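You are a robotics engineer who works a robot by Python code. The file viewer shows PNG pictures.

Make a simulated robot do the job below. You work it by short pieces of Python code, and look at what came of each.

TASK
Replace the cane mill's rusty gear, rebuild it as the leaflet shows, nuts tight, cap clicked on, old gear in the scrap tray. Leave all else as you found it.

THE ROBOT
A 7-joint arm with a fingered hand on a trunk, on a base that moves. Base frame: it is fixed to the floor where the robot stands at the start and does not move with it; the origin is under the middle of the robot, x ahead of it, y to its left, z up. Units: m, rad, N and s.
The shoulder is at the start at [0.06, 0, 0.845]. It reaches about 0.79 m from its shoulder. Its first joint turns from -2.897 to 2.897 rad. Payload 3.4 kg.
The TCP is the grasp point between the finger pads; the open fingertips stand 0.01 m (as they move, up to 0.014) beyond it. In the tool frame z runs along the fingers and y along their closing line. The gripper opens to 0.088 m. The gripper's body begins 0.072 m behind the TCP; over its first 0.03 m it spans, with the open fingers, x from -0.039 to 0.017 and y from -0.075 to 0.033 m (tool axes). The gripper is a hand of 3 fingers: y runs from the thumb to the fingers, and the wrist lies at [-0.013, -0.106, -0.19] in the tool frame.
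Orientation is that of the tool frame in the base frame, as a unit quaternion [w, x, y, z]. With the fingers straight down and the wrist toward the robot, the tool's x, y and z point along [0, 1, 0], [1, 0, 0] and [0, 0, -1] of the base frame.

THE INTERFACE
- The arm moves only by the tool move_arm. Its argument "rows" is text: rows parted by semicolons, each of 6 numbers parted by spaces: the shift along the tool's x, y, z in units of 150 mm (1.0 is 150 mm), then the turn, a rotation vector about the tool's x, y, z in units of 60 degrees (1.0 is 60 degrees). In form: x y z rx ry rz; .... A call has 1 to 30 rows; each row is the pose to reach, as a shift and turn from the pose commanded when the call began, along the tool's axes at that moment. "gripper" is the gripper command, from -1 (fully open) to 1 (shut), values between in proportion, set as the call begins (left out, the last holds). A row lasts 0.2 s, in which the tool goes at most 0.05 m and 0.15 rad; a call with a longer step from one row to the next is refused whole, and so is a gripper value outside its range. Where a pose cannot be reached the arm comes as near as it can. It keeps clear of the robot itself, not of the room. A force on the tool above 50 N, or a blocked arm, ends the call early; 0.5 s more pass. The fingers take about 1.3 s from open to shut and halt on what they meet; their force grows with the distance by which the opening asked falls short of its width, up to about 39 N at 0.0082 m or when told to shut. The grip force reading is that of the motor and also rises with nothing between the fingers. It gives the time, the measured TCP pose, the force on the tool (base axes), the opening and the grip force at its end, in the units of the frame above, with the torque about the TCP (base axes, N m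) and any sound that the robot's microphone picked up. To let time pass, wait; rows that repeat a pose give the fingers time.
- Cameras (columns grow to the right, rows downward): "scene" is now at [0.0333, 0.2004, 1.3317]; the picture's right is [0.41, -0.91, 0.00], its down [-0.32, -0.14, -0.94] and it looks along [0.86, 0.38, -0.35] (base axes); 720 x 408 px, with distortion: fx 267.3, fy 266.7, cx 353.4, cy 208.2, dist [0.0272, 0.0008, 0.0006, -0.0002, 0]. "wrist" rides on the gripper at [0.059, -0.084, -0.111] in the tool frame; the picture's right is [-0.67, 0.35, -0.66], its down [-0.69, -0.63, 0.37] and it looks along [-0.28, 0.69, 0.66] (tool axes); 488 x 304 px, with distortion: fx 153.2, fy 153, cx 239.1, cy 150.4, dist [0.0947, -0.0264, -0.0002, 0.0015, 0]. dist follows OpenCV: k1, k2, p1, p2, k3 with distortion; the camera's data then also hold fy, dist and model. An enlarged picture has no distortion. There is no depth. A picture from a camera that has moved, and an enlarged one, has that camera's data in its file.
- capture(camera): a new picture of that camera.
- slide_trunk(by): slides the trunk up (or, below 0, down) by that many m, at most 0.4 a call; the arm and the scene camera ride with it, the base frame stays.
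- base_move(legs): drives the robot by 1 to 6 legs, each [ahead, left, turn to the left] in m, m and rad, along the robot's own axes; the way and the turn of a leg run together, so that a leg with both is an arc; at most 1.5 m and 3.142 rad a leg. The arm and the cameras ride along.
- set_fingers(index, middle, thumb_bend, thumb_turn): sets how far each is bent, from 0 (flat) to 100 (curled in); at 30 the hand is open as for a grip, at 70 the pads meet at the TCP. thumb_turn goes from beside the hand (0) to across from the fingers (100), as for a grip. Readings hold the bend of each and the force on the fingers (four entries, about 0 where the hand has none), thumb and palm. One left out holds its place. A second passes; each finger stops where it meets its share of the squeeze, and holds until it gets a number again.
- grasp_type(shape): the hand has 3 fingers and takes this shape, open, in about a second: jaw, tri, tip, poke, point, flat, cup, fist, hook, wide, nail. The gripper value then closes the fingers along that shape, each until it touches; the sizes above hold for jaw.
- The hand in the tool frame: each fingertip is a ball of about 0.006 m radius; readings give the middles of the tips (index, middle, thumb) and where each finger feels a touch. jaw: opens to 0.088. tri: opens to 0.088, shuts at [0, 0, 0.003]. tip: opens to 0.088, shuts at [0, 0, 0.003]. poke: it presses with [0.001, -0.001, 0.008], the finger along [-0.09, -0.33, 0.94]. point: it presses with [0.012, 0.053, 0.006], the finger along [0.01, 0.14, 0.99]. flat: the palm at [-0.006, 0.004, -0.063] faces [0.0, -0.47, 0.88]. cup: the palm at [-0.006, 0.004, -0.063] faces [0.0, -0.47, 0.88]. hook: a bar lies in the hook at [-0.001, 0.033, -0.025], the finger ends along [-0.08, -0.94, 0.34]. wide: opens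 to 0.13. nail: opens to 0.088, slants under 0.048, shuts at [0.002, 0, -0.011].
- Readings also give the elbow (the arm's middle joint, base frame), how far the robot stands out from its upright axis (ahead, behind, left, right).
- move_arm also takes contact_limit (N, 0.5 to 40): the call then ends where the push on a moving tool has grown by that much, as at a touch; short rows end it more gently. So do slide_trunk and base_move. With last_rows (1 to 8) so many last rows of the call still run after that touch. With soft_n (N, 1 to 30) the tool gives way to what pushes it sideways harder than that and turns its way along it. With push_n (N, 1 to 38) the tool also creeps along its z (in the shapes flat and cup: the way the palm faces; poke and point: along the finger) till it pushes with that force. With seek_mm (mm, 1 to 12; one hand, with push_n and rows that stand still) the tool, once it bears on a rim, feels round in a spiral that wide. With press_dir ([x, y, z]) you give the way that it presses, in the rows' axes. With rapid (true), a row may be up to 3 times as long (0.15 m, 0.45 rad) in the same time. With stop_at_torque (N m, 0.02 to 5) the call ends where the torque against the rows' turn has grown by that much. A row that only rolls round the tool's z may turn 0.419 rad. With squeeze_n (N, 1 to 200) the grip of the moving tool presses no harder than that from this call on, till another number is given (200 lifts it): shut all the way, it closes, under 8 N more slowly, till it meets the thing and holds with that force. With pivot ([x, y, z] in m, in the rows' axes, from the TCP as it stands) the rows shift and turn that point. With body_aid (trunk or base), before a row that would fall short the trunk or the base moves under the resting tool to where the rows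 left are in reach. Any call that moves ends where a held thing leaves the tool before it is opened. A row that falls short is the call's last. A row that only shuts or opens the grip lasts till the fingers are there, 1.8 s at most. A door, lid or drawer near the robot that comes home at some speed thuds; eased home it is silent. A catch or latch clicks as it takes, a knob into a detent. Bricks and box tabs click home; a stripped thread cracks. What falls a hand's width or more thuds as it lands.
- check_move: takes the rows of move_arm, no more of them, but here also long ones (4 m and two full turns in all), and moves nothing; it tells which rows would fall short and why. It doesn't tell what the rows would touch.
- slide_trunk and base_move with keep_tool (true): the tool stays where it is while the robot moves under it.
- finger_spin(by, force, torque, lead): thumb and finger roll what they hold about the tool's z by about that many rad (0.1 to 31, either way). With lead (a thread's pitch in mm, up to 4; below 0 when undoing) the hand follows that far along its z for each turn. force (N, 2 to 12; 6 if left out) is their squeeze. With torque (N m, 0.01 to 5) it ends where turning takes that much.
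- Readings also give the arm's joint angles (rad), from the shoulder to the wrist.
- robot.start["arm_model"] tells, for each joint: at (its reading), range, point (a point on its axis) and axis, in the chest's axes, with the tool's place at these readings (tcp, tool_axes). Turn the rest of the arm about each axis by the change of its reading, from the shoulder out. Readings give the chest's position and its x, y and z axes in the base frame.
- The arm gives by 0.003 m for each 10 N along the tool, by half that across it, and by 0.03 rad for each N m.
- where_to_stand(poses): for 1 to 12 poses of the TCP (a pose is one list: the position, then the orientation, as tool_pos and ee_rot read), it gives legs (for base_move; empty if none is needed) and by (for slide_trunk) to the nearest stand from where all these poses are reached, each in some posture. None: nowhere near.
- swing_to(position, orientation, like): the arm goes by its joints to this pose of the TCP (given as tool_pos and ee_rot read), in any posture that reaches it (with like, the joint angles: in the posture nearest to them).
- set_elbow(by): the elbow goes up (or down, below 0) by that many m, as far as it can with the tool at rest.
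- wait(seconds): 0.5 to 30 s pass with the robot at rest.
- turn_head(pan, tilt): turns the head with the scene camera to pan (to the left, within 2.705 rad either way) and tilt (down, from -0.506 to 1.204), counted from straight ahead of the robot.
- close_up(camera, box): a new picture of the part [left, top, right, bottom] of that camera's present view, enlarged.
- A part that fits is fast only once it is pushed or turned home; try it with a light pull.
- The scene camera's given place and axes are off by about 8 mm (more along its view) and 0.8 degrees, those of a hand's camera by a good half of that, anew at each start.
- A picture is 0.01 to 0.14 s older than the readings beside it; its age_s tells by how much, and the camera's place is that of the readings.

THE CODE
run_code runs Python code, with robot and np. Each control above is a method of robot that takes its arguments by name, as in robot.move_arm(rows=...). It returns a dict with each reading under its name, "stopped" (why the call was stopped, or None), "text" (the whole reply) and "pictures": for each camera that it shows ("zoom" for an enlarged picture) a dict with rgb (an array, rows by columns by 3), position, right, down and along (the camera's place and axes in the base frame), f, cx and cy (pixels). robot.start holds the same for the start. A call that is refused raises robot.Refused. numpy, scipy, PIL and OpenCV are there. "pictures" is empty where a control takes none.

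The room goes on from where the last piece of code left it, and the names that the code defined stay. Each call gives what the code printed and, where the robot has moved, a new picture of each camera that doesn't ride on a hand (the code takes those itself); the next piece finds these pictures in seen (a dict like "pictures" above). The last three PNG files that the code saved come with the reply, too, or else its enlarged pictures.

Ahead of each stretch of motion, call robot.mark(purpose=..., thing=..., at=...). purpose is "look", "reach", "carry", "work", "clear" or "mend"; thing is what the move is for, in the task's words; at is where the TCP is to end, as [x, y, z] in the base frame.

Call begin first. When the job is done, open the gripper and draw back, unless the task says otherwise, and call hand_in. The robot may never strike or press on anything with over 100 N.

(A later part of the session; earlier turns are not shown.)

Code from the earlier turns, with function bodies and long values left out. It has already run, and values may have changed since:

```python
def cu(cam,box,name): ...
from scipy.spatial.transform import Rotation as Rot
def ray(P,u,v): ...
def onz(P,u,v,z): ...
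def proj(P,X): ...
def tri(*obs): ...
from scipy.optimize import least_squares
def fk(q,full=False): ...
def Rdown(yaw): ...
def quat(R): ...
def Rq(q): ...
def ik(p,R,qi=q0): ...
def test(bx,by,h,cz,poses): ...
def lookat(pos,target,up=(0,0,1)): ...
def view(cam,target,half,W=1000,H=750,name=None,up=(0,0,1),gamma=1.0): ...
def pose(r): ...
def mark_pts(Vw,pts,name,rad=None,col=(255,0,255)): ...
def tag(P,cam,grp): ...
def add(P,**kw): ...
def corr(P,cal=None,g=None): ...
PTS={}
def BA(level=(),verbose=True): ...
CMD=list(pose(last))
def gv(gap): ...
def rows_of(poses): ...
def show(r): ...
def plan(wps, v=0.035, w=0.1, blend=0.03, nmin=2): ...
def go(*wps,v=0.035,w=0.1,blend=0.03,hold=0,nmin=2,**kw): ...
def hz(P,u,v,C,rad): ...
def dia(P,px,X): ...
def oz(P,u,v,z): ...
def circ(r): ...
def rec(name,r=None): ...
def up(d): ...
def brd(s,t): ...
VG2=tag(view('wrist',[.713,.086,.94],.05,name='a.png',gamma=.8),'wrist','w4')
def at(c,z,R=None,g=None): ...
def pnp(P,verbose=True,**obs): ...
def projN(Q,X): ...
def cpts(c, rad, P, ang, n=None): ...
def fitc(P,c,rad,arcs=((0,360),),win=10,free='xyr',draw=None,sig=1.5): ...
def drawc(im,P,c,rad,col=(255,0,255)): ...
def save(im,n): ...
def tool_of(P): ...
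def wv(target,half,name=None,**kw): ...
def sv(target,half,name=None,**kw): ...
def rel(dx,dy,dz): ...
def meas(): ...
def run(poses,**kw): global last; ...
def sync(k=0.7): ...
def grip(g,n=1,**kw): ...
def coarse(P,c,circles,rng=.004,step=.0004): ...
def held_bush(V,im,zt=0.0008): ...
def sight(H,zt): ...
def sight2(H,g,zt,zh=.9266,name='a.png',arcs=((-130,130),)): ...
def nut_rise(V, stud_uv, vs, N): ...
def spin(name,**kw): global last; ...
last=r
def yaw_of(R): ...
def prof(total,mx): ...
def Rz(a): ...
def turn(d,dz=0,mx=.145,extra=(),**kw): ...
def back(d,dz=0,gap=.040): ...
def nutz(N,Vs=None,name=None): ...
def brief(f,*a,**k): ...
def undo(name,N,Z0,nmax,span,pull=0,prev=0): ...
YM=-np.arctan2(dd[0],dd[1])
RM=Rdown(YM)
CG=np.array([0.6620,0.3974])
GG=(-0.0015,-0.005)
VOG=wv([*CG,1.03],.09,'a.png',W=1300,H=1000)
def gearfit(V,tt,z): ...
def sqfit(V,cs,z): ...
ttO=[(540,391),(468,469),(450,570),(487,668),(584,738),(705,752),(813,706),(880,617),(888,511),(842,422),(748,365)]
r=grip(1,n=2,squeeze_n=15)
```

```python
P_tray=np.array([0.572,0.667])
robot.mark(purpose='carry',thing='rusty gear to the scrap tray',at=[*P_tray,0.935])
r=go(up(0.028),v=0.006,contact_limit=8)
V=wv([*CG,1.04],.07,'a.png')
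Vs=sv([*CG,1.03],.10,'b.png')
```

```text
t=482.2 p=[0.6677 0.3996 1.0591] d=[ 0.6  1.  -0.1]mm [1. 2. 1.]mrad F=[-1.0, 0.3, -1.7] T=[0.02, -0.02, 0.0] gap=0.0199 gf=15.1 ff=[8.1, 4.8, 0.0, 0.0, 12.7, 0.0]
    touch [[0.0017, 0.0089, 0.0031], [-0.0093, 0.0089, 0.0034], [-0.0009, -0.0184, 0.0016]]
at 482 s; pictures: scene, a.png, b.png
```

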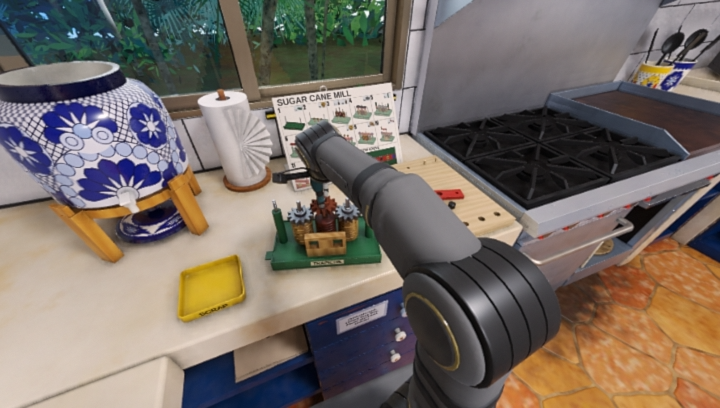

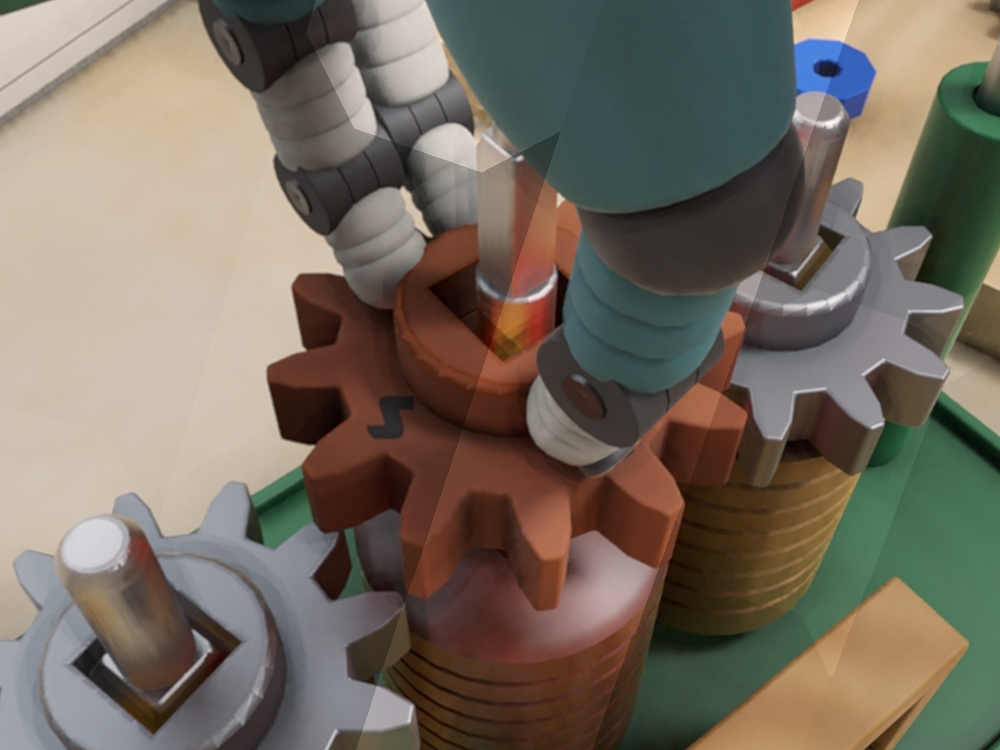

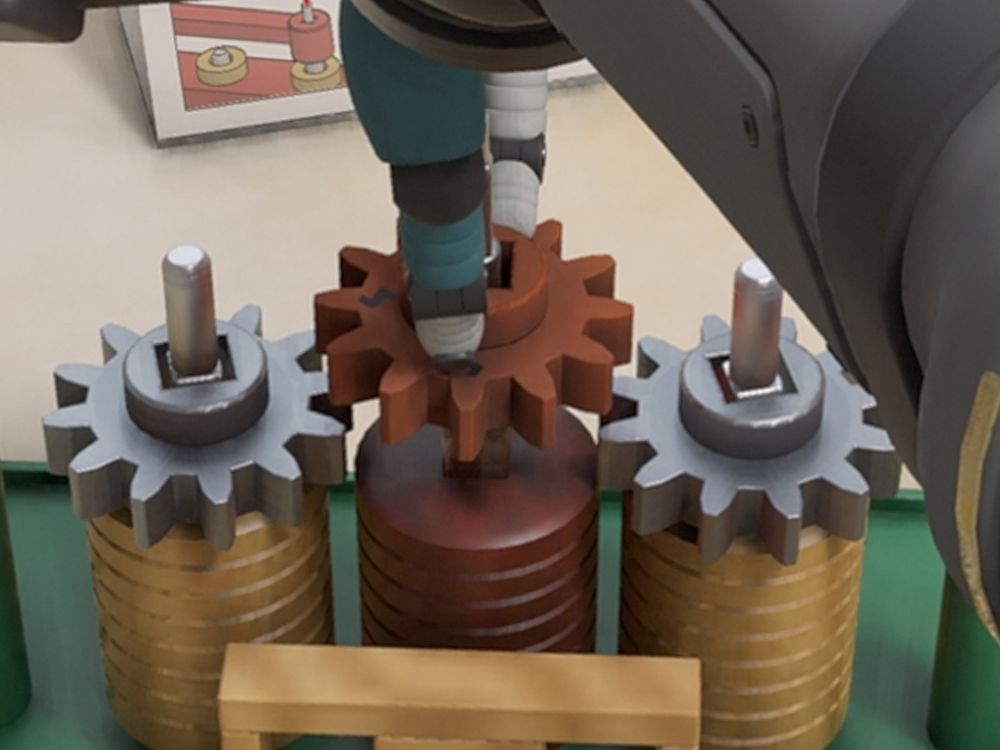

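```python
r=go(up(0.072),v=0.014,contact_limit=8)
Vs=sv([*CG,1.05],.10,'b.png');VShaft_s=Vs
RT=Rdown(0.6);GT=(-.003,-.0045)
r=go(([0.655,0.44,1.135],Rdown(0.0)),([0.60,0.60,1.11],Rdown(.4)),at(P_tray,1.03,RT,GT),at(P_tray,0.962,RT,GT),v=0.03,blend=.04)
V=wv([*P_tray,.92],.11,'a.png')
```

```text
t=485.6 p=[0.6676 0.3988 1.1303] d=[ 0.5  0.3 -0.9]mm [4. 3. 0.]mrad F=[-0.1, 0.3, -2.1] T=[-0.02, 0.0, 0.0] gap=0.0202 gf=15.2 ff=[7.8, 5.6, 0.0, 0.0, 13.2, 0.0]
    touch [[0.0031, 0.009, 0.0028], [-0.0087, 0.0094, 0.0025], [-0.0025, -0.0189, 0.0021]]
t=490.6 p=[0.5747 0.6718 0.9641] d=[ 0.7 -0.2  2.1]mm [ 6. -2. -1.]mrad F=[0.1, -0.2, -3.3] T=[-0.02, -0.01, 0.0] gap=0.0202 gf=14.6 ff=[7.4, 5.3, 0.0, 0.0, 12.4, 0.0]
    touch [[0.0026, 0.0087, 0.0029], [-0.0092, 0.0085, 0.002], [-0.001, -0.0187, 0.0021]]
at 491 s; pictures: scene, b.png, a.png
```

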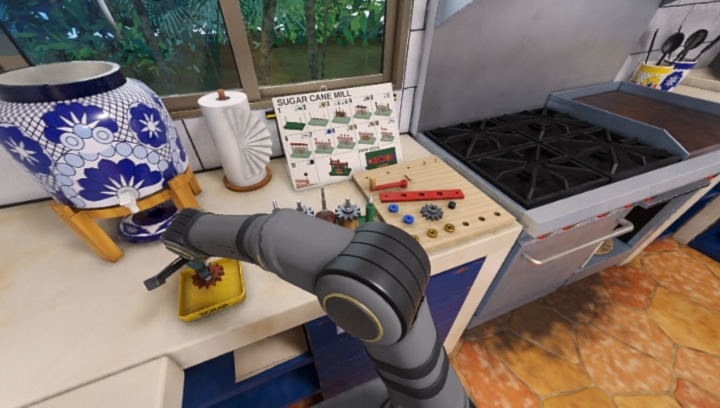

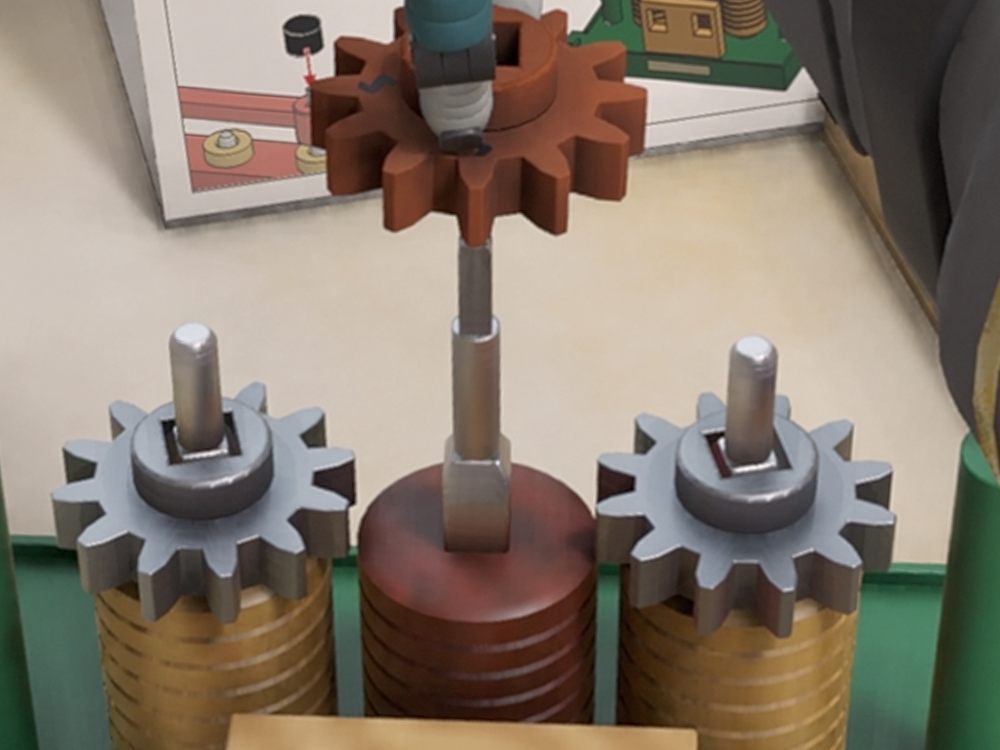

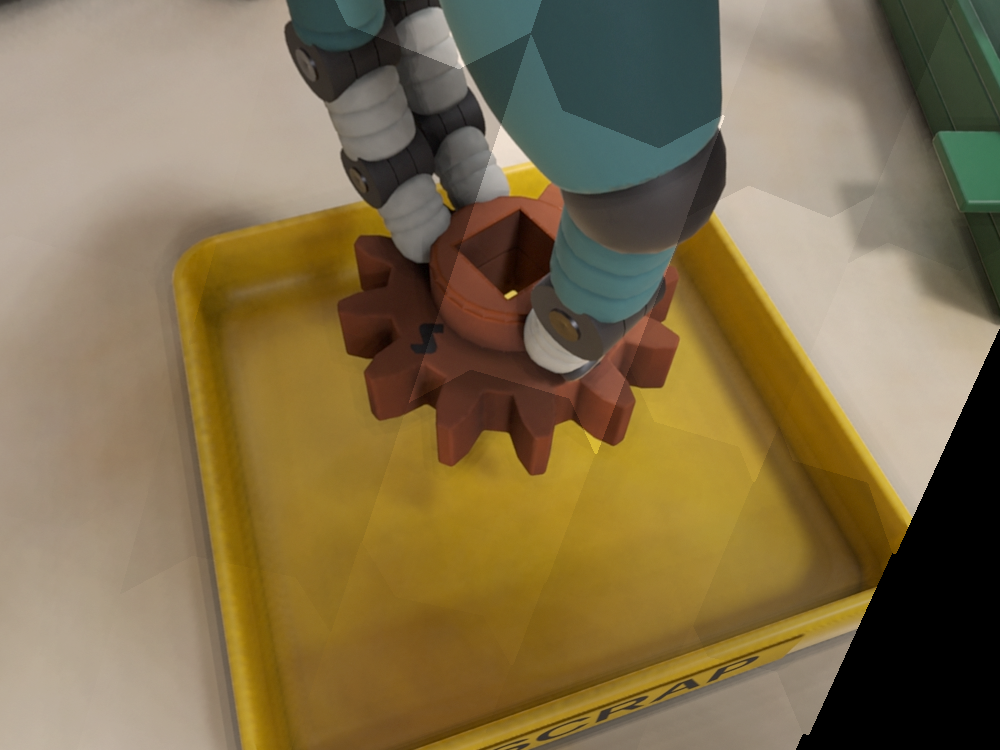

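```python
r=go(up(-0.018),v=0.01)
r=go(up(-0.020),v=0.004,contact_limit=4)
robot.mark(purpose='clear',thing='rusty gear',at=list(CMD[0]+[0,0,.08]))
r=grip(gv(0.047))
V=wv([*P_tray,.92],.11,'a.png')
for z in(.9406,.942):gearfit(VG2,[(417,155),(567,164),(697,235),(778,362),(781,511),(692,655),(529,733),(347,718),(204,612),(143,465),(176,318),(278,209)],z)
PG=np.array([0.7113,0.0895]);RG_=Rdown(YM+np.radians(15.8))
robot.mark(purpose='reach',thing='new gear',at=[*PG,0.950])
r=go(up(0.13),([0.585,0.52,1.14],Rdown(.45)),([0.655,0.22,1.13],RG_),at(PG,1.03,RG_,GG),at(PG,0.985,RG_,GG),v=0.04,blend=.045)
VNG=wv([*PG,.945],.06,'b.png')
VMs=sv([*CG,1.03],.10,'c.png')
```

```text
t=491.7 p=[0.5747 0.6721 0.9449] d=[0.7 0.1 0.9]mm [ 8. -2. -3.]mrad F=[-0.2, -0.5, -2.1] T=[0.0, -0.01, 0.01] gap=0.0202 gf=15.4 ff=[7.3, 5.0, 0.0, 0.1, 12.3, 0.0]
    touch [[0.0044, 0.0078, 0.0034], [-0.0084, 0.0087, 0.003], [0.0, -0.0187, 0.0016]]
t=493.9 p=[0.575  0.6718 0.9276] d=[ 1.  -0.2 -0.1]mm [ 7. -4. -3.]mrad F=[-0.7, 1.1, 0.2] T=[-0.03, 0.0, -0.03] gap=0.0202 gf=14.8 ff=[7.2, 5.7, 0.0, 0.1, 12.8, 0.0]
   STOP stopped in row 7: the force on the tool changed by as much as was asked; the commanded pose now lies on the row's line, as far along as the tool got
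    touch [[0.0044, 0.0079, 0.0028], [-0.0089, 0.0083, 0.0032], [0.0002, -0.0191, 0.0021]]
t=495.4 p=[0.5749 0.6716 0.9276] d=[ 0.9 -0.4 -0. ]mm [ 7. -4. -1.]mrad F=[0.08, 0.42, 0.17] T=[0.01, 0.01, -0.01] gap=0.0483 gf=0.1 ff=[0.0, 0.0, 0.0, 0.0, 0.0, 0.0]
z 0.9406 centre [0.7114 0.0891] r 0.0317 phase 13.25 [ 0.2  0.3  0.4 -0.3  0.2 -0.5 -0.2  0.5 -0.1 -0.2 -0.2 -0.1]
z 0.942 centre [0.7108 0.089 ] r 0.0314 phase 13.25 [ 0.2  0.3  0.4 -0.3  0.2 -0.5 -0.2  0.5 -0.1 -0.2 -0.2 -0.1]
t=501.8 p=[0.7174 0.09   0.9813] d=[ 1.5 -2.  -3.7]mm [ 6. -1. -1.]mrad F=[-0.5, 0.0, 0.9] T=[-0.05, -0.03, -0.01] gap=0.0479 gf=0.1 ff=[0.1, 0.0, 0.0, 0.0, 0.0, 0.0]
at 502 s; pictures: scene, a.png, b.png, c.png
```

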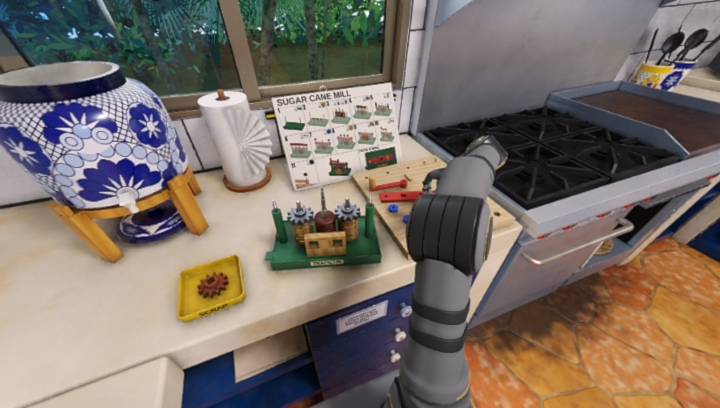

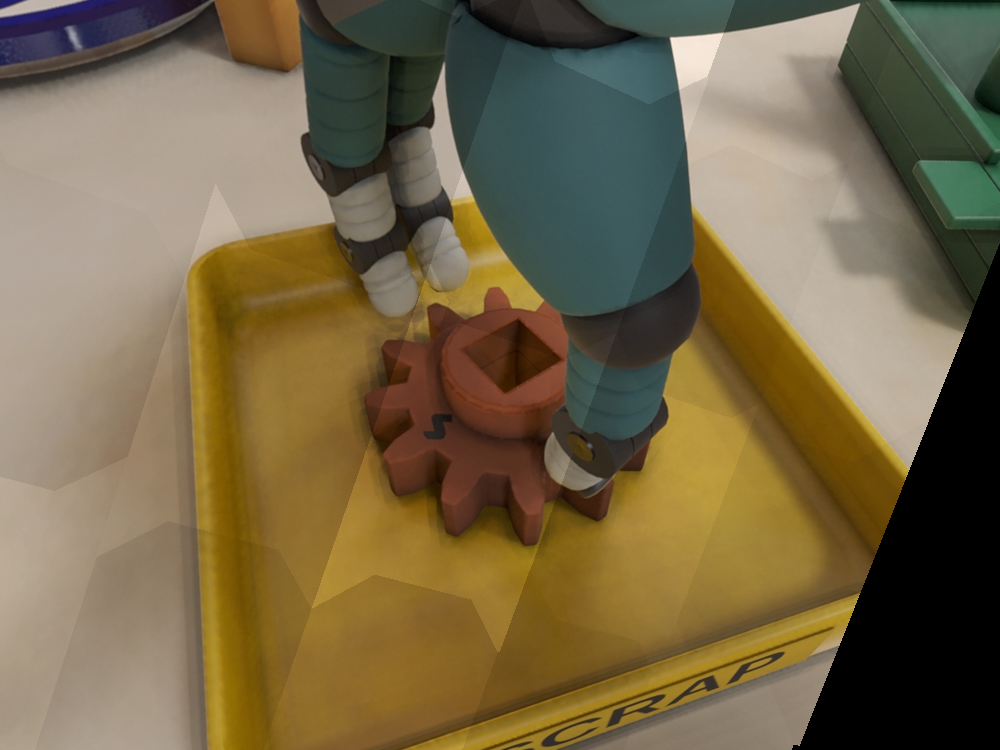

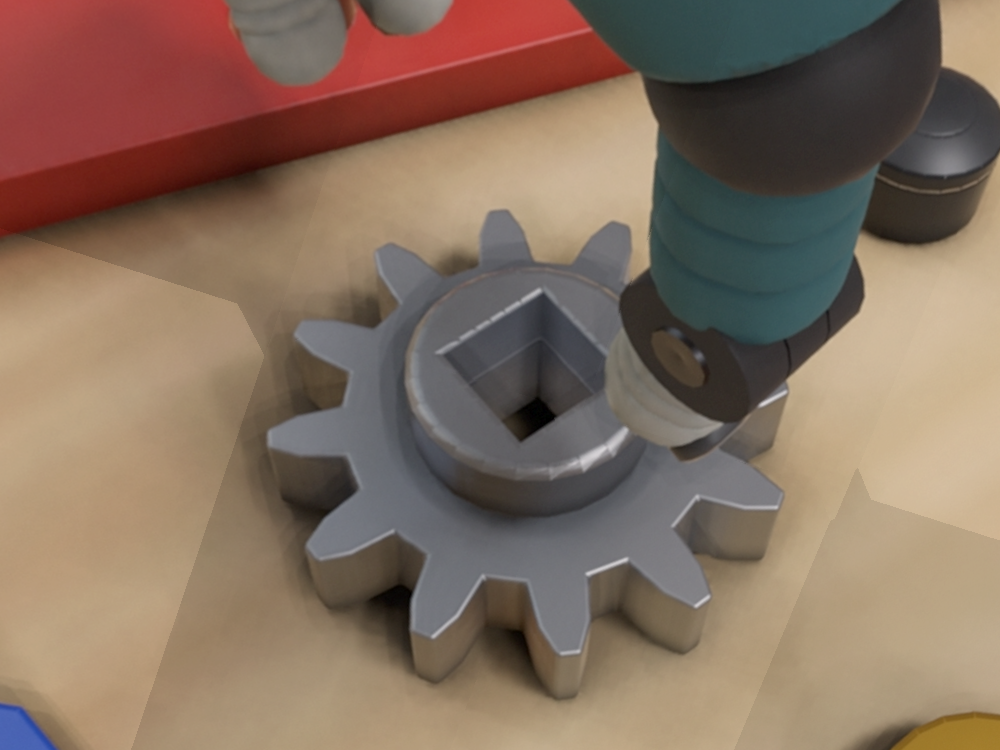

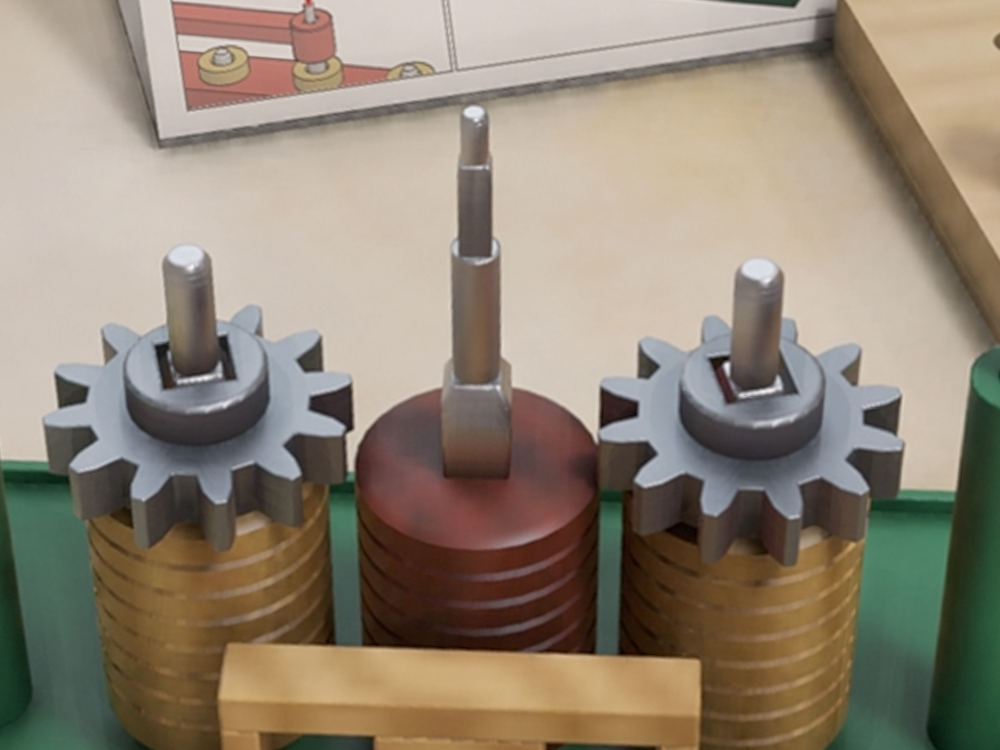

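```python
CMD[1]=Rot.from_rotvec([.0045,-.0005,-.0005]).as_matrix()@CMD[1]
ttN=[(498,211),(620,223),(782,497),(702,601),(570,652),(423,634),(311,553),(269,436),(299,326),(381,248)]
c,ph=gearfit(VNG,ttN,.9406);gearfit(VNG,ttN,.939);print(tool_of(VNG)[0])
print('tooth bottom',hz(VNG,566,699,c,.032),'top',hz(VNG,570,652,c,.032))
sync(.8)
r=go(at(PG,0.963,RG_,GG),v=0.012)
r=go(at(PG,0.9500,RG_,GG),v=0.004,contact_limit=2.5)
r=grip(1,n=2,squeeze_n=15)
rec('newgear_pick')
VNG2=wv([*PG,.945],.06,'a.png')
```

```text
z 0.9406 centre [0.7108 0.0875] r 0.0319 phase 13.16 [-0.   0.1  0.5 -0.2  0.2  0.2  0.1 -0.6 -0.6  0.3]
z 0.939 centre [0.7117 0.0871] r 0.0322 phase 13.16 [-0.   0.1  0.5 -0.2  0.2  0.2  0.1 -0.6 -0.6  0.3]
[0.7176 0.0896 0.9808]
tooth bottom 0.9286 top 0.9426
t=502.9 p=[0.7154 0.0918 0.9637] d=[-0.5 -0.2  0.7]mm [-5.  0. -1.]mrad F=[-0.4, 0.3, -0.7] T=[0.0, 0.03, -0.01] gap=0.0479 gf=0.1 ff=[0.0, 0.0, 0.0, 0.1, 0.0, 0.1]
t=504.3 p=[0.7145 0.0937 0.9509] d=[-1.4  1.7  0.9]mm [-3.  2. -1.]mrad F=[1.0, 0.6, -0.3] T=[0.01, 0.03, 0.01] gap=0.0479 gf=0.1 ff=[0.0, 0.1, 0.0, 0.0, 0.0, 0.1]
t=506.6 p=[0.7156 0.0937 0.9501] d=[-0.3  1.7  0.1]mm [-5.  3. -1.]mrad F=[0.03, 0.11, 0.27] T=[-0.01, 0.0, 0.01] gap=0.0209 gf=10.9 ff=[5.1, 4.0, 0.0, 0.1, 8.8, 0.1]
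    touch [[0.0028, 0.0067, 0.0031], [-0.0098, 0.0089, 0.0034], [-0.0004, -0.0192, 0.0017]]
newgear_pick centre in tool [-0.0058 -0.0054] rad 0.0148 world [0.7118 0.0872 0.9488]
at 507 s; pictures: scene, a.png
```

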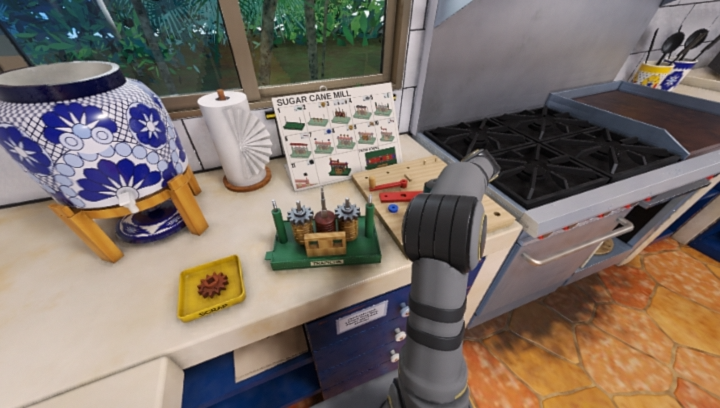

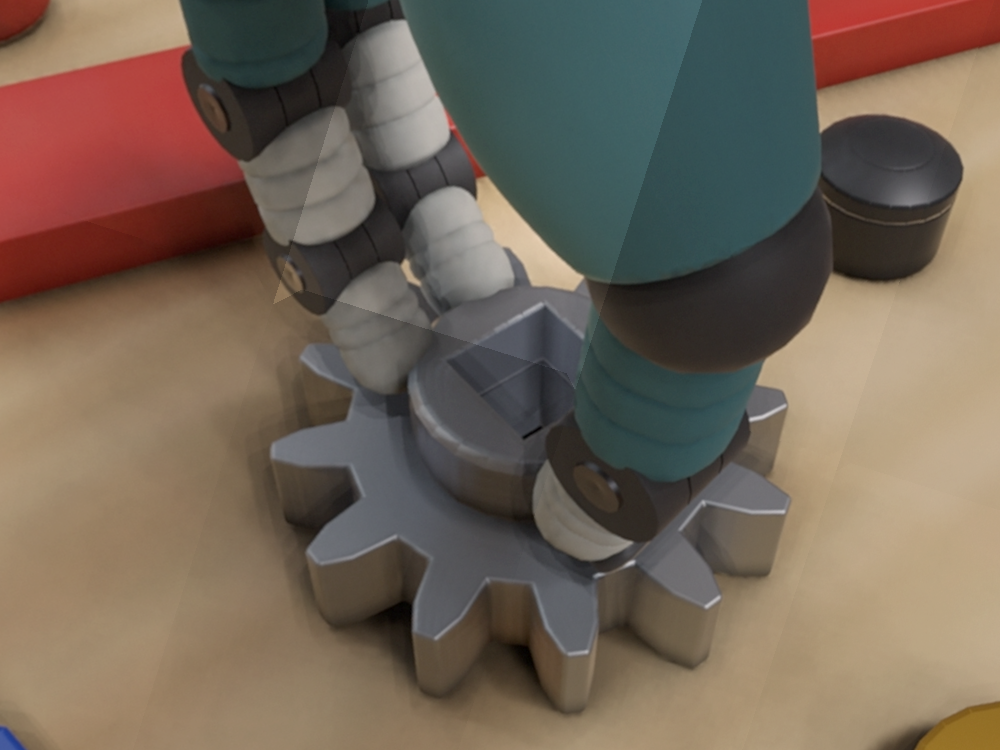

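```python
GN=(-0.0045,-0.0054)
robot.mark(purpose='carry',thing='new gear onto the middle shaft',at=[*CG,1.031])
r=go(up(0.03),v=0.012)
V=wv([*PG,.97],.06,'c.png')
r=go(up(0.10),([0.685,0.22,1.14],Rdown(.08)),at(CG,1.145,RM,GN),at(CG,1.128,RM,GN),v=0.03,blend=.035)
VH=wv([*CG,1.085],.085,'a.png',W=1200,H=1000)
VHs=sv([*CG,1.075],.09,'b.png',W=1200,H=1000)
```

```text
t=507.9 p=[0.7156 0.0933 0.9811] d=[-0.3  1.3  1.1]mm [-3.  3. -0.]mrad F=[0.1, -0.3, -2.9] T=[0.02, 0.0, -0.01] gap=0.0183 gf=15.4 ff=[6.5, 5.9, 0.1, 0.1, 12.6, 0.0]
    touch [[0.0038, 0.0062, 0.0033], [-0.0087, 0.0092, 0.0027], [-0.0015, -0.0188, 0.0021]]
t=510.6 p=[0.691  0.1934 1.127 ] d=[-0.4 -0.5 -0.4]mm [-5. -2.  4.]mrad F=[0.1, 0.1, -0.7] T=[0.04, 0.01, 0.0] gap=0.0 gf=0.0 ff=[0.1, 0.0, 0.0, 0.0, 0.1, 0.0]
   STOP stopped in row 12: the held thing left the tool; the commanded pose is now the measured one
    heard thud
at 511 s; pictures: scene, c.png, a.png, b.png
```

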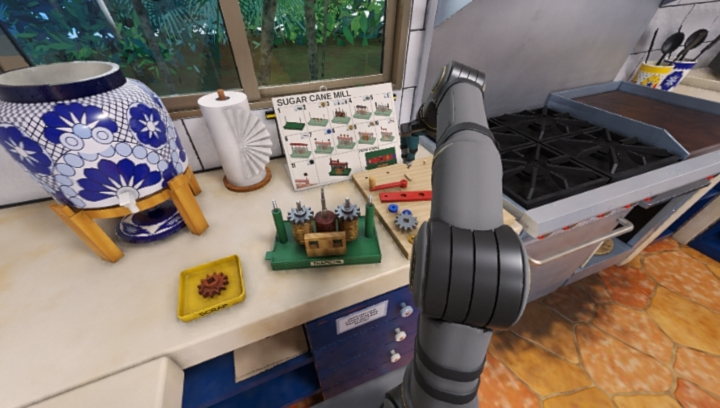

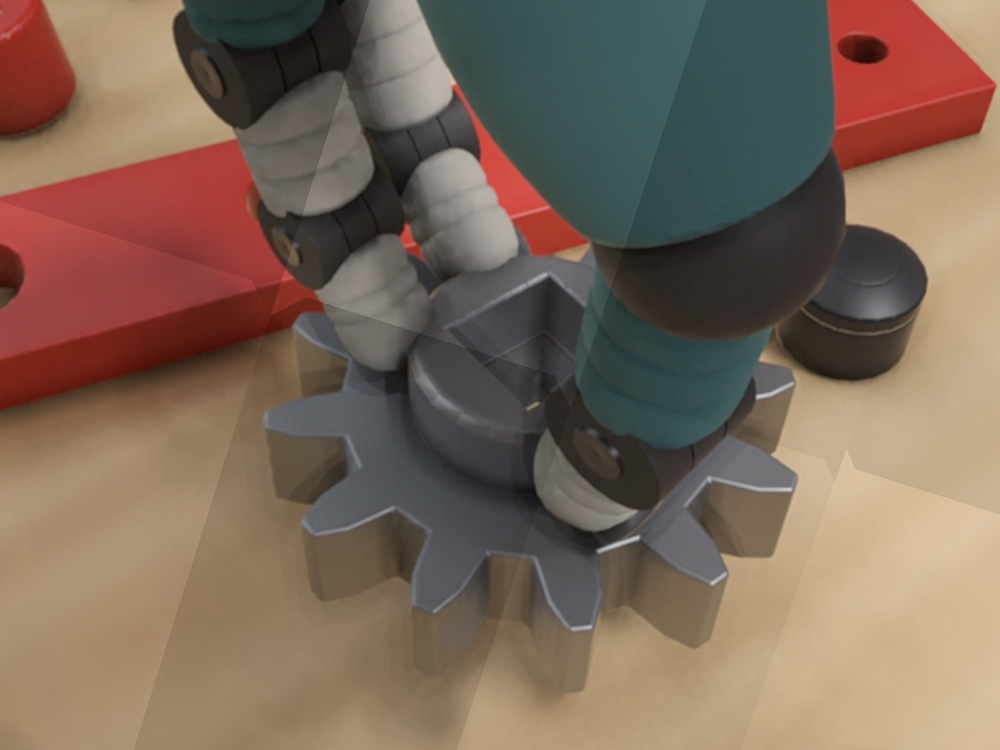

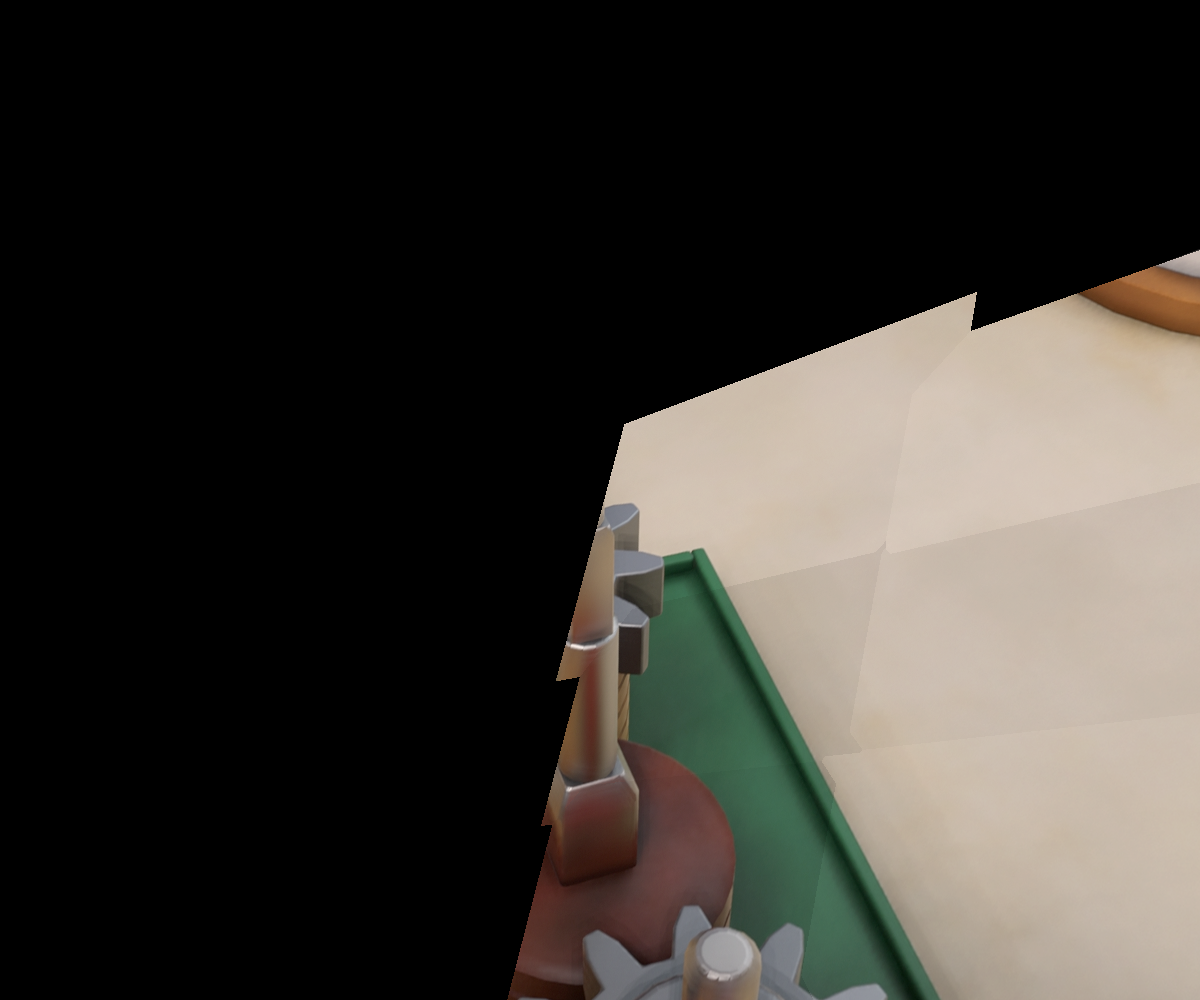

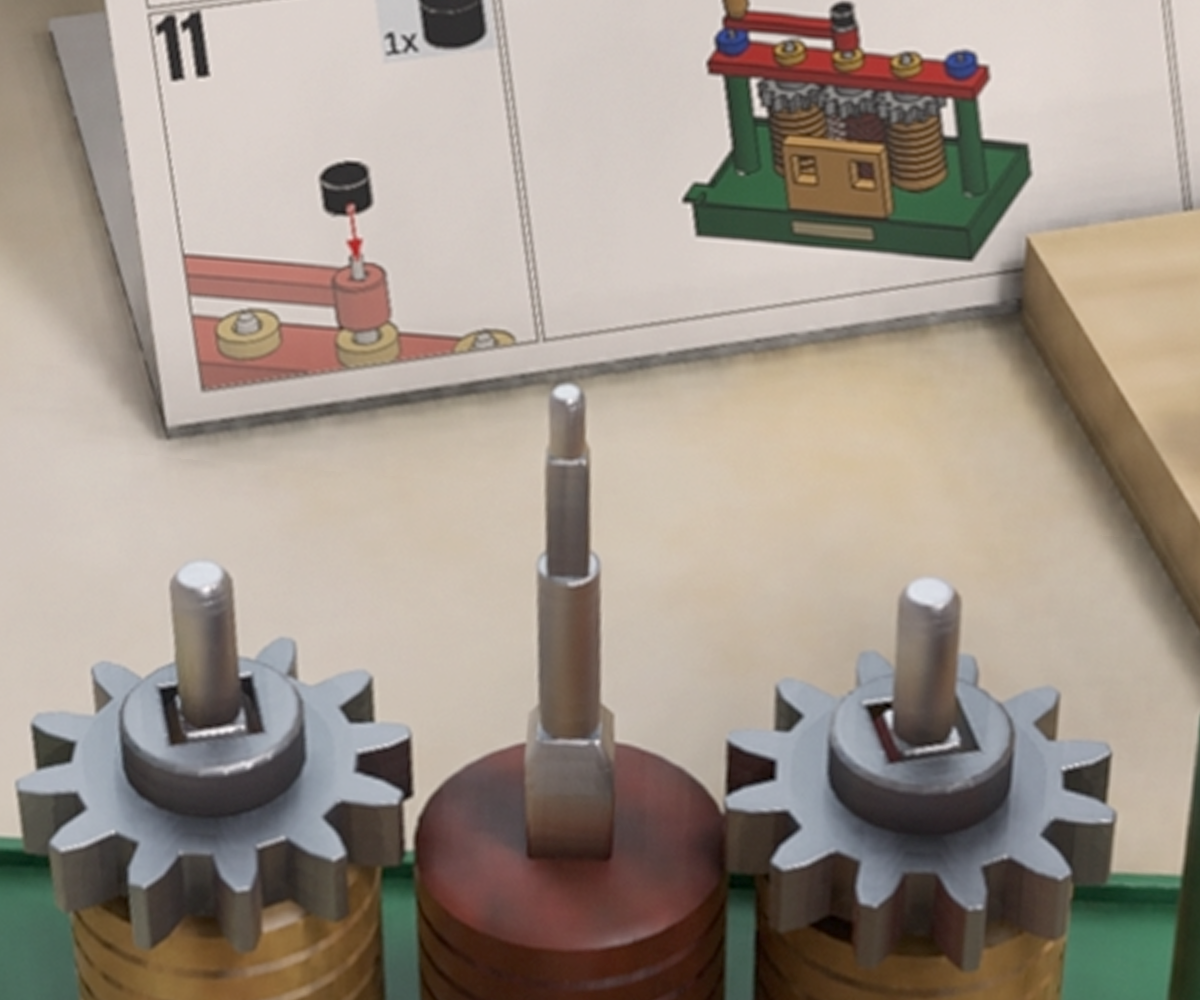

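```python
VD=wv([.69,.16,.935],.13,'a.png',W=1300,H=1000)
VDs=sv([.70,.19,.935],.09,'b.png',W=1200,H=900)
```

```text
at 511 s; pictures: a.png, b.png
```

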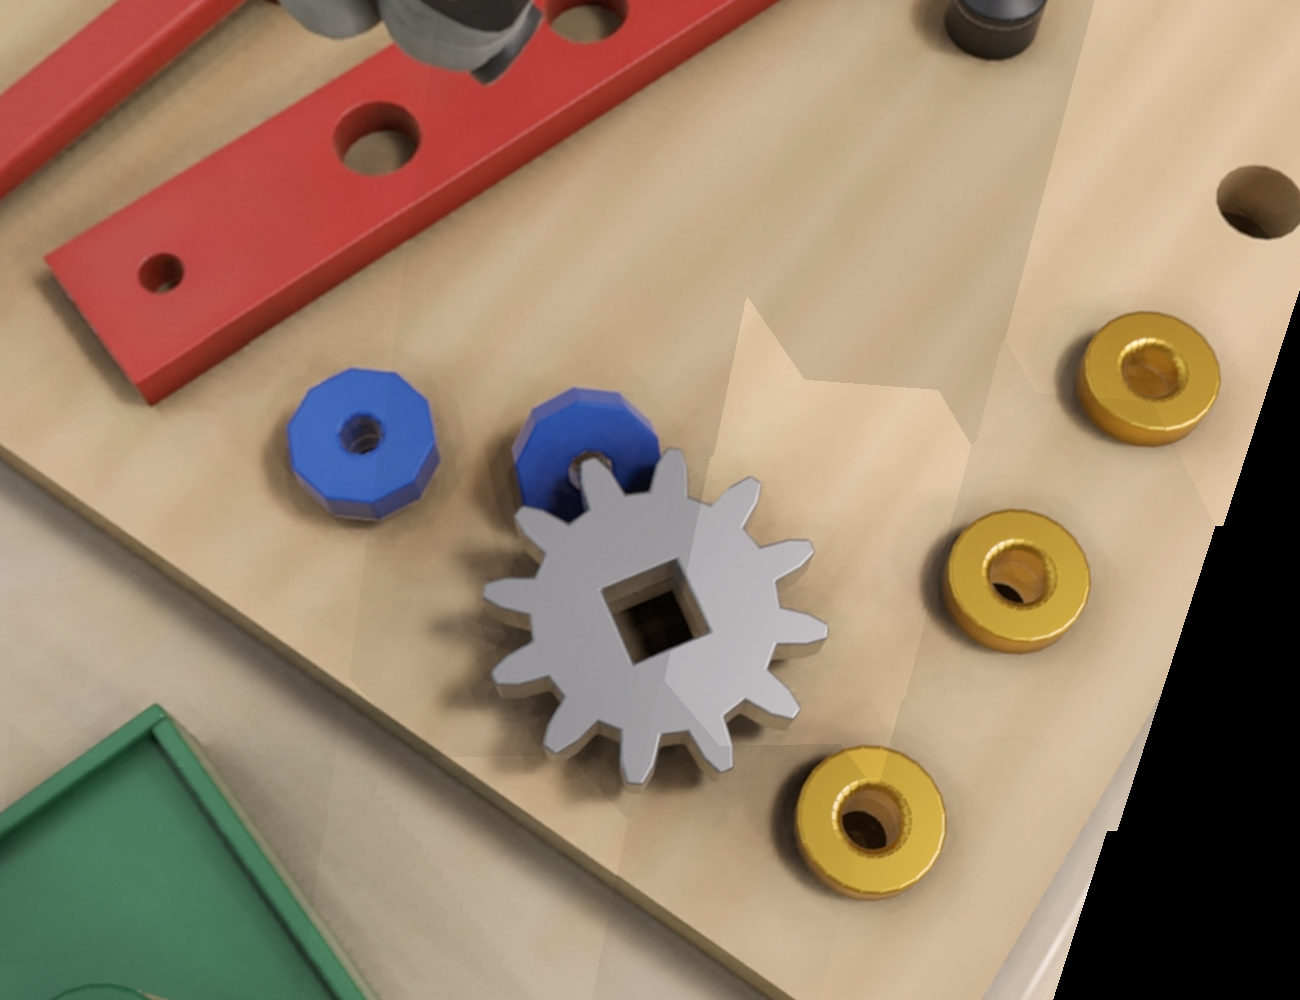

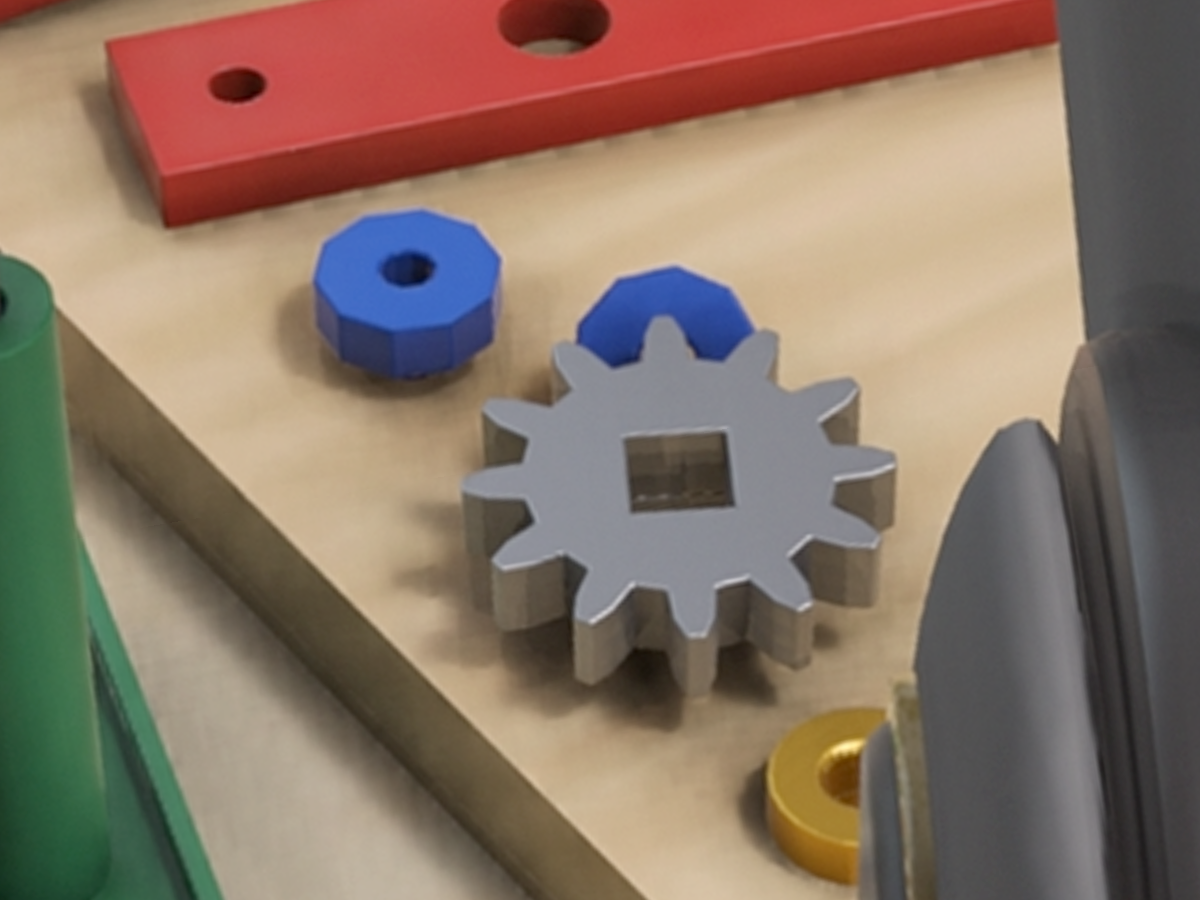

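```python
tD=[(593,458),(674,449),(753,480),(812,547),(828,631),(795,713),(725,769),(635,784),(549,751),(494,677),(484,592),(519,511)]
tS=[(662,317),(770,333),(855,383),(895,460),(877,541),(806,606),(696,636),(584,622),(497,561),(462,485),(486,404),(561,343)]
qD=[(600,592),(680,557),(713,632),(634,665)];qS=[(622,436),(728,429),(736,507),(631,514)]
print(oz(VD,1259,202,.9266),PTS['h4'],oz(VD,872,817,.9346),PTS['h1'],oz(VD,157,704,.933),PTS['rimBR'])
X=np.array([tri((corr(VD),*a),(corr(VDs),*b))[0] for a,b in zip(tD,tS)]);print(X,[tri((corr(VD),*a),(corr(VDs),*b))[1][0] for a,b in zip(tD,tS)])
def gearpose(views,x0,RT_=.0318):
    # views: (P, [(k,(u,v))...]) tooth k at angle k*30 deg in the gear frame; returns centre of that face and rotation
    def f(x):
        R=Rot.from_rotvec(x[3:6]).as_matrix();res=[]
        for P,ob in views:
            Q=corr(P);ks=np.radians([k*30 for k,_ in ob]);Xw=x[:3]+x[6]*np.c_[np.cos(ks),np.sin(ks),0*ks]@R.T
            res.append(((projN(Q,Xw)-np.array([uv for _,uv in ob]))/(P['f']*.0003/np.linalg.norm(x[:3]-P['position']))).ravel())
        return np.r_[np.concatenate(res),(x[6]-RT_)/.00005]
    s=least_squares(f,np.r_[x0,RT_],x_scale=.001);R=Rot.from_rotvec(s.x[3:6]).as_matrix()
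    print('gear face centre',s.x[:3],'normal',R[:,2],'tooth0 yaw',round(np.degrees(np.arctan2(R[1,0],R[0,0])),2),'r',round(s.x[6],4),'rms',round(np.sqrt(np.mean(s.fun**2)),2))
    return s.x[:3],R
oD=[(-i,uv) for i,uv in enumerate(tD)];oS=[(-i,uv) for i,uv in enumerate(tS)]
cD,RD=gearpose([(VD,oD),(VDs,oS)],[.67,.18,.949,0,0,0])
gearpose([(VD,oD)],[.67,.18,.949,0,0,0]);gearpose([(VDs,oS)],[.67,.18,.949,0,0,0])
sqfit(VD,qD+qD[:1],cD[2])
print('nut2',tri((corr(VD),590,470),(corr(VDs),668,355)),'nut1',tri((corr(VD),362,433),(corr(VDs),407,268)))
```

```text
[0.6575 0.0101 0.9266] [0.6582 0.0093 0.9262] [0.6187 0.1726 0.9346] [0.62   0.1728 0.9262] [0.7268 0.2583 0.933 ] [0.727  0.2596 0.9327]
[[0.7015 0.1686 0.9542]
 [0.6927 0.1552 0.9534]
 [0.678  0.1481 0.9526]
 [0.661  0.1493 0.9518]
 [0.6476 0.1583 0.9504]
 [0.6407 0.173  0.9488]
 [0.642  0.1895 0.9481]
 [0.6509 0.2032 0.9481]
 [0.6653 0.2108 0.9505]
 [0.6824 0.2093 0.9504]
 [0.6954 0.2004 0.9525]
 [0.703  0.1852 0.9533]] [0.0009, 0.0003, 0.0001, 0.0003, 0.0005, 0.0002, 0.0004, 0.0003, 0.0002, 0.0004, 0.0003, 0.0002]
gear face centre [0.6717 0.1792 0.9511] normal [-0.0799  0.04    0.996 ] tooth0 yaw -18.99 r 0.0318 rms 0.95
gear face centre [0.6715 0.1791 0.9517] normal [-0.0808  0.0468  0.9956] tooth0 yaw -19.02 r 0.0318 rms 0.82
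gear face centre [0.6706 0.18   0.9522] normal [-0.0783  0.0356  0.9963] tooth0 yaw -18.92 r 0.0318 rms 0.45
square [[0.6813, 0.184], [0.6763, 0.1683], [0.6615, 0.1738], [0.6666, 0.1888], [0.6813, 0.184]] sides [0.0164 0.0158 0.0158 0.0154] angles [-17.5 -20.2 -19.  -18. ]
nut2 (array([0.7032, 0.1676, 0.9447]), [0.0002, 0.0002]) nut1 (array([0.7408, 0.1955, 0.9423]), [0.0006, 0.0006])
at 511 s; pictures: none, as the robot has not moved
```

```python
def Ry(a): return Rot.from_euler('y',a).as_matrix()
def Rl(yaw,Ldeg): return Rdown(yaw)@Ry(-np.radians(Ldeg))
cG=cD-0.007*RD[:,2]
yg=RD@[np.cos(np.radians(75)),np.sin(np.radians(75)),0];zg=-RD[:,2];Rg=np.c_[np.cross(yg,zg),yg,zg]
GTE=np.array([-0.001,0,0.0025])
def atg(c,R,back=0): return (np.array(c)-R@(GTE+[0,0,back]),R)
R_pick=Rg@Ry(np.radians(33));YS=0.1;S=np.array([0.70,0.085,0.9266+0.0311])
R_st=Rl(YS,57);R_st2=Rl(YS,-65);R_mnt=Rl(YM+np.radians(15),25)
pm,Rm=meas();print(pm,CMD[0],Rot.from_matrix(Rm@CMD[1].T).as_rotvec())
CMD[0]=pm;CMD[1]=Rot.from_rotvec(.5*Rot.from_matrix(Rm@CMD[1].T).as_rotvec()).as_matrix()@CMD[1]
seq=[atg(cG,R_pick,.05),atg(cG,R_pick),atg(cG+[0,0,.05],R_pick),atg(S+[0,0,.04],Rl(.4,15)),atg(S+[0,0,.02],R_st),atg(S,R_st),atg(S,Rl(YS,0)),atg(S,R_st2),atg(S+[0,0,.06],R_st2),atg([.68,.22,1.12],Rl(.15,-15)),atg([*CG,1.12],R_mnt),atg([*CG,1.0145],R_mnt)]
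print(robot.check_move(rows=rows_of(seq))['text'])
Rb=Rz(.2003);q=np.array(last['joint angles'])
for p,R in seq:
    q,e=ik(Rb.T@(p-[.1855,.273,.9956]),Rb.T@R,q);pts=fk(q,1)[2]
    print(q.round(2),round(e,3),'elbow',(Rb@pts[3]+[.1855,.273,.9956]).round(3),'wrist',(p+R@[-.013,-.106,-.19]).round(3),'cam',(p+R@[.062,-.091,-.118]).round(3))
```

```text
[0.691  0.1932 1.1269] [0.6914 0.1938 1.1274] [-0.0053 -0.0028  0.0039]
every row is in reach
fingertips at the last pose, as now bent (base frame): [[0.663, 0.401, 1.011], [0.666, 0.389, 1.017], [0.655, 0.395, 1.014]]
[ 0.63  0.92 -0.21  0.69  0.89  1.92 -1.26] 0.0 elbow [0.449 0.183 1.126] wrist [0.715 0.02  1.152] cam [0.64  0.088 1.123]
[ 0.58  0.79 -0.23  1.06  0.84  1.75 -1.43] 0.0 elbow [0.435 0.2   1.156] wrist [0.695 0.033 1.107] cam [0.621 0.102 1.079]
[ 0.59  0.76 -0.23  0.94  0.85  1.85 -1.33] 0.0 elbow [0.43  0.2   1.161] wrist [0.695 0.033 1.157] cam [0.621 0.102 1.129]
[ 0.46  0.24 -0.32  1.63  0.66  0.8  -1.39] 0.0 elbow [0.332 0.25  1.241] wrist [0.587 0.079 1.187] cam [0.58  0.134 1.098]
[ 0.26  0.13 -0.11  2.07 -1.77  0.51  0.88] 0.001 elbow [0.313 0.277 1.249] wrist [0.579 0.229 1.093] cam [0.596 0.211 0.99 ]
[ 0.26  0.18 -0.11  2.1  -1.87  0.52  1.01] 0.0 elbow [0.324 0.276 1.246] wrist [0.579 0.229 1.073] cam [0.596 0.211 0.97 ]
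[ 0.4   0.34 -0.44  1.63 -2.37 -0.81  2.02] 0.0 elbow [0.356 0.247 1.231] wrist [0.596 0.062 1.15 ] cam [0.603 0.139 1.078]
[ 0.96  0.97 -0.11  0.99 -1.89 -1.67  2.41] 0.0 elbow [0.412 0.121 1.114] wrist [ 0.612 -0.104  1.028] cam [ 0.618 -0.006  1.066]
[ 0.96  0.9  -0.1   0.92 -1.89 -1.72  2.55] 0.0 elbow [0.405 0.126 1.131] wrist [ 0.612 -0.104  1.088] cam [ 0.618 -0.006  1.126]
[ 0.66  0.1   0.07  1.42 -2.6  -1.19  2.6 ] 0.0 elbow [0.299 0.261 1.252] wrist [0.584 0.143 1.303] cam [0.586 0.236 1.253]
[ 1.53 -0.61  1.27  1.56 -2.81 -1.03  2.85] 0.0 elbow [0.244 0.428 1.216] wrist [0.544 0.446 1.3  ] cam [0.552 0.486 1.203]
[ 1.48 -0.68  1.36  1.88 -2.74 -0.72  2.87] 0.0 elbow [0.232 0.445 1.204] wrist [0.544 0.446 1.194] cam [0.552 0.486 1.097]
at 511 s; pictures: scene
```

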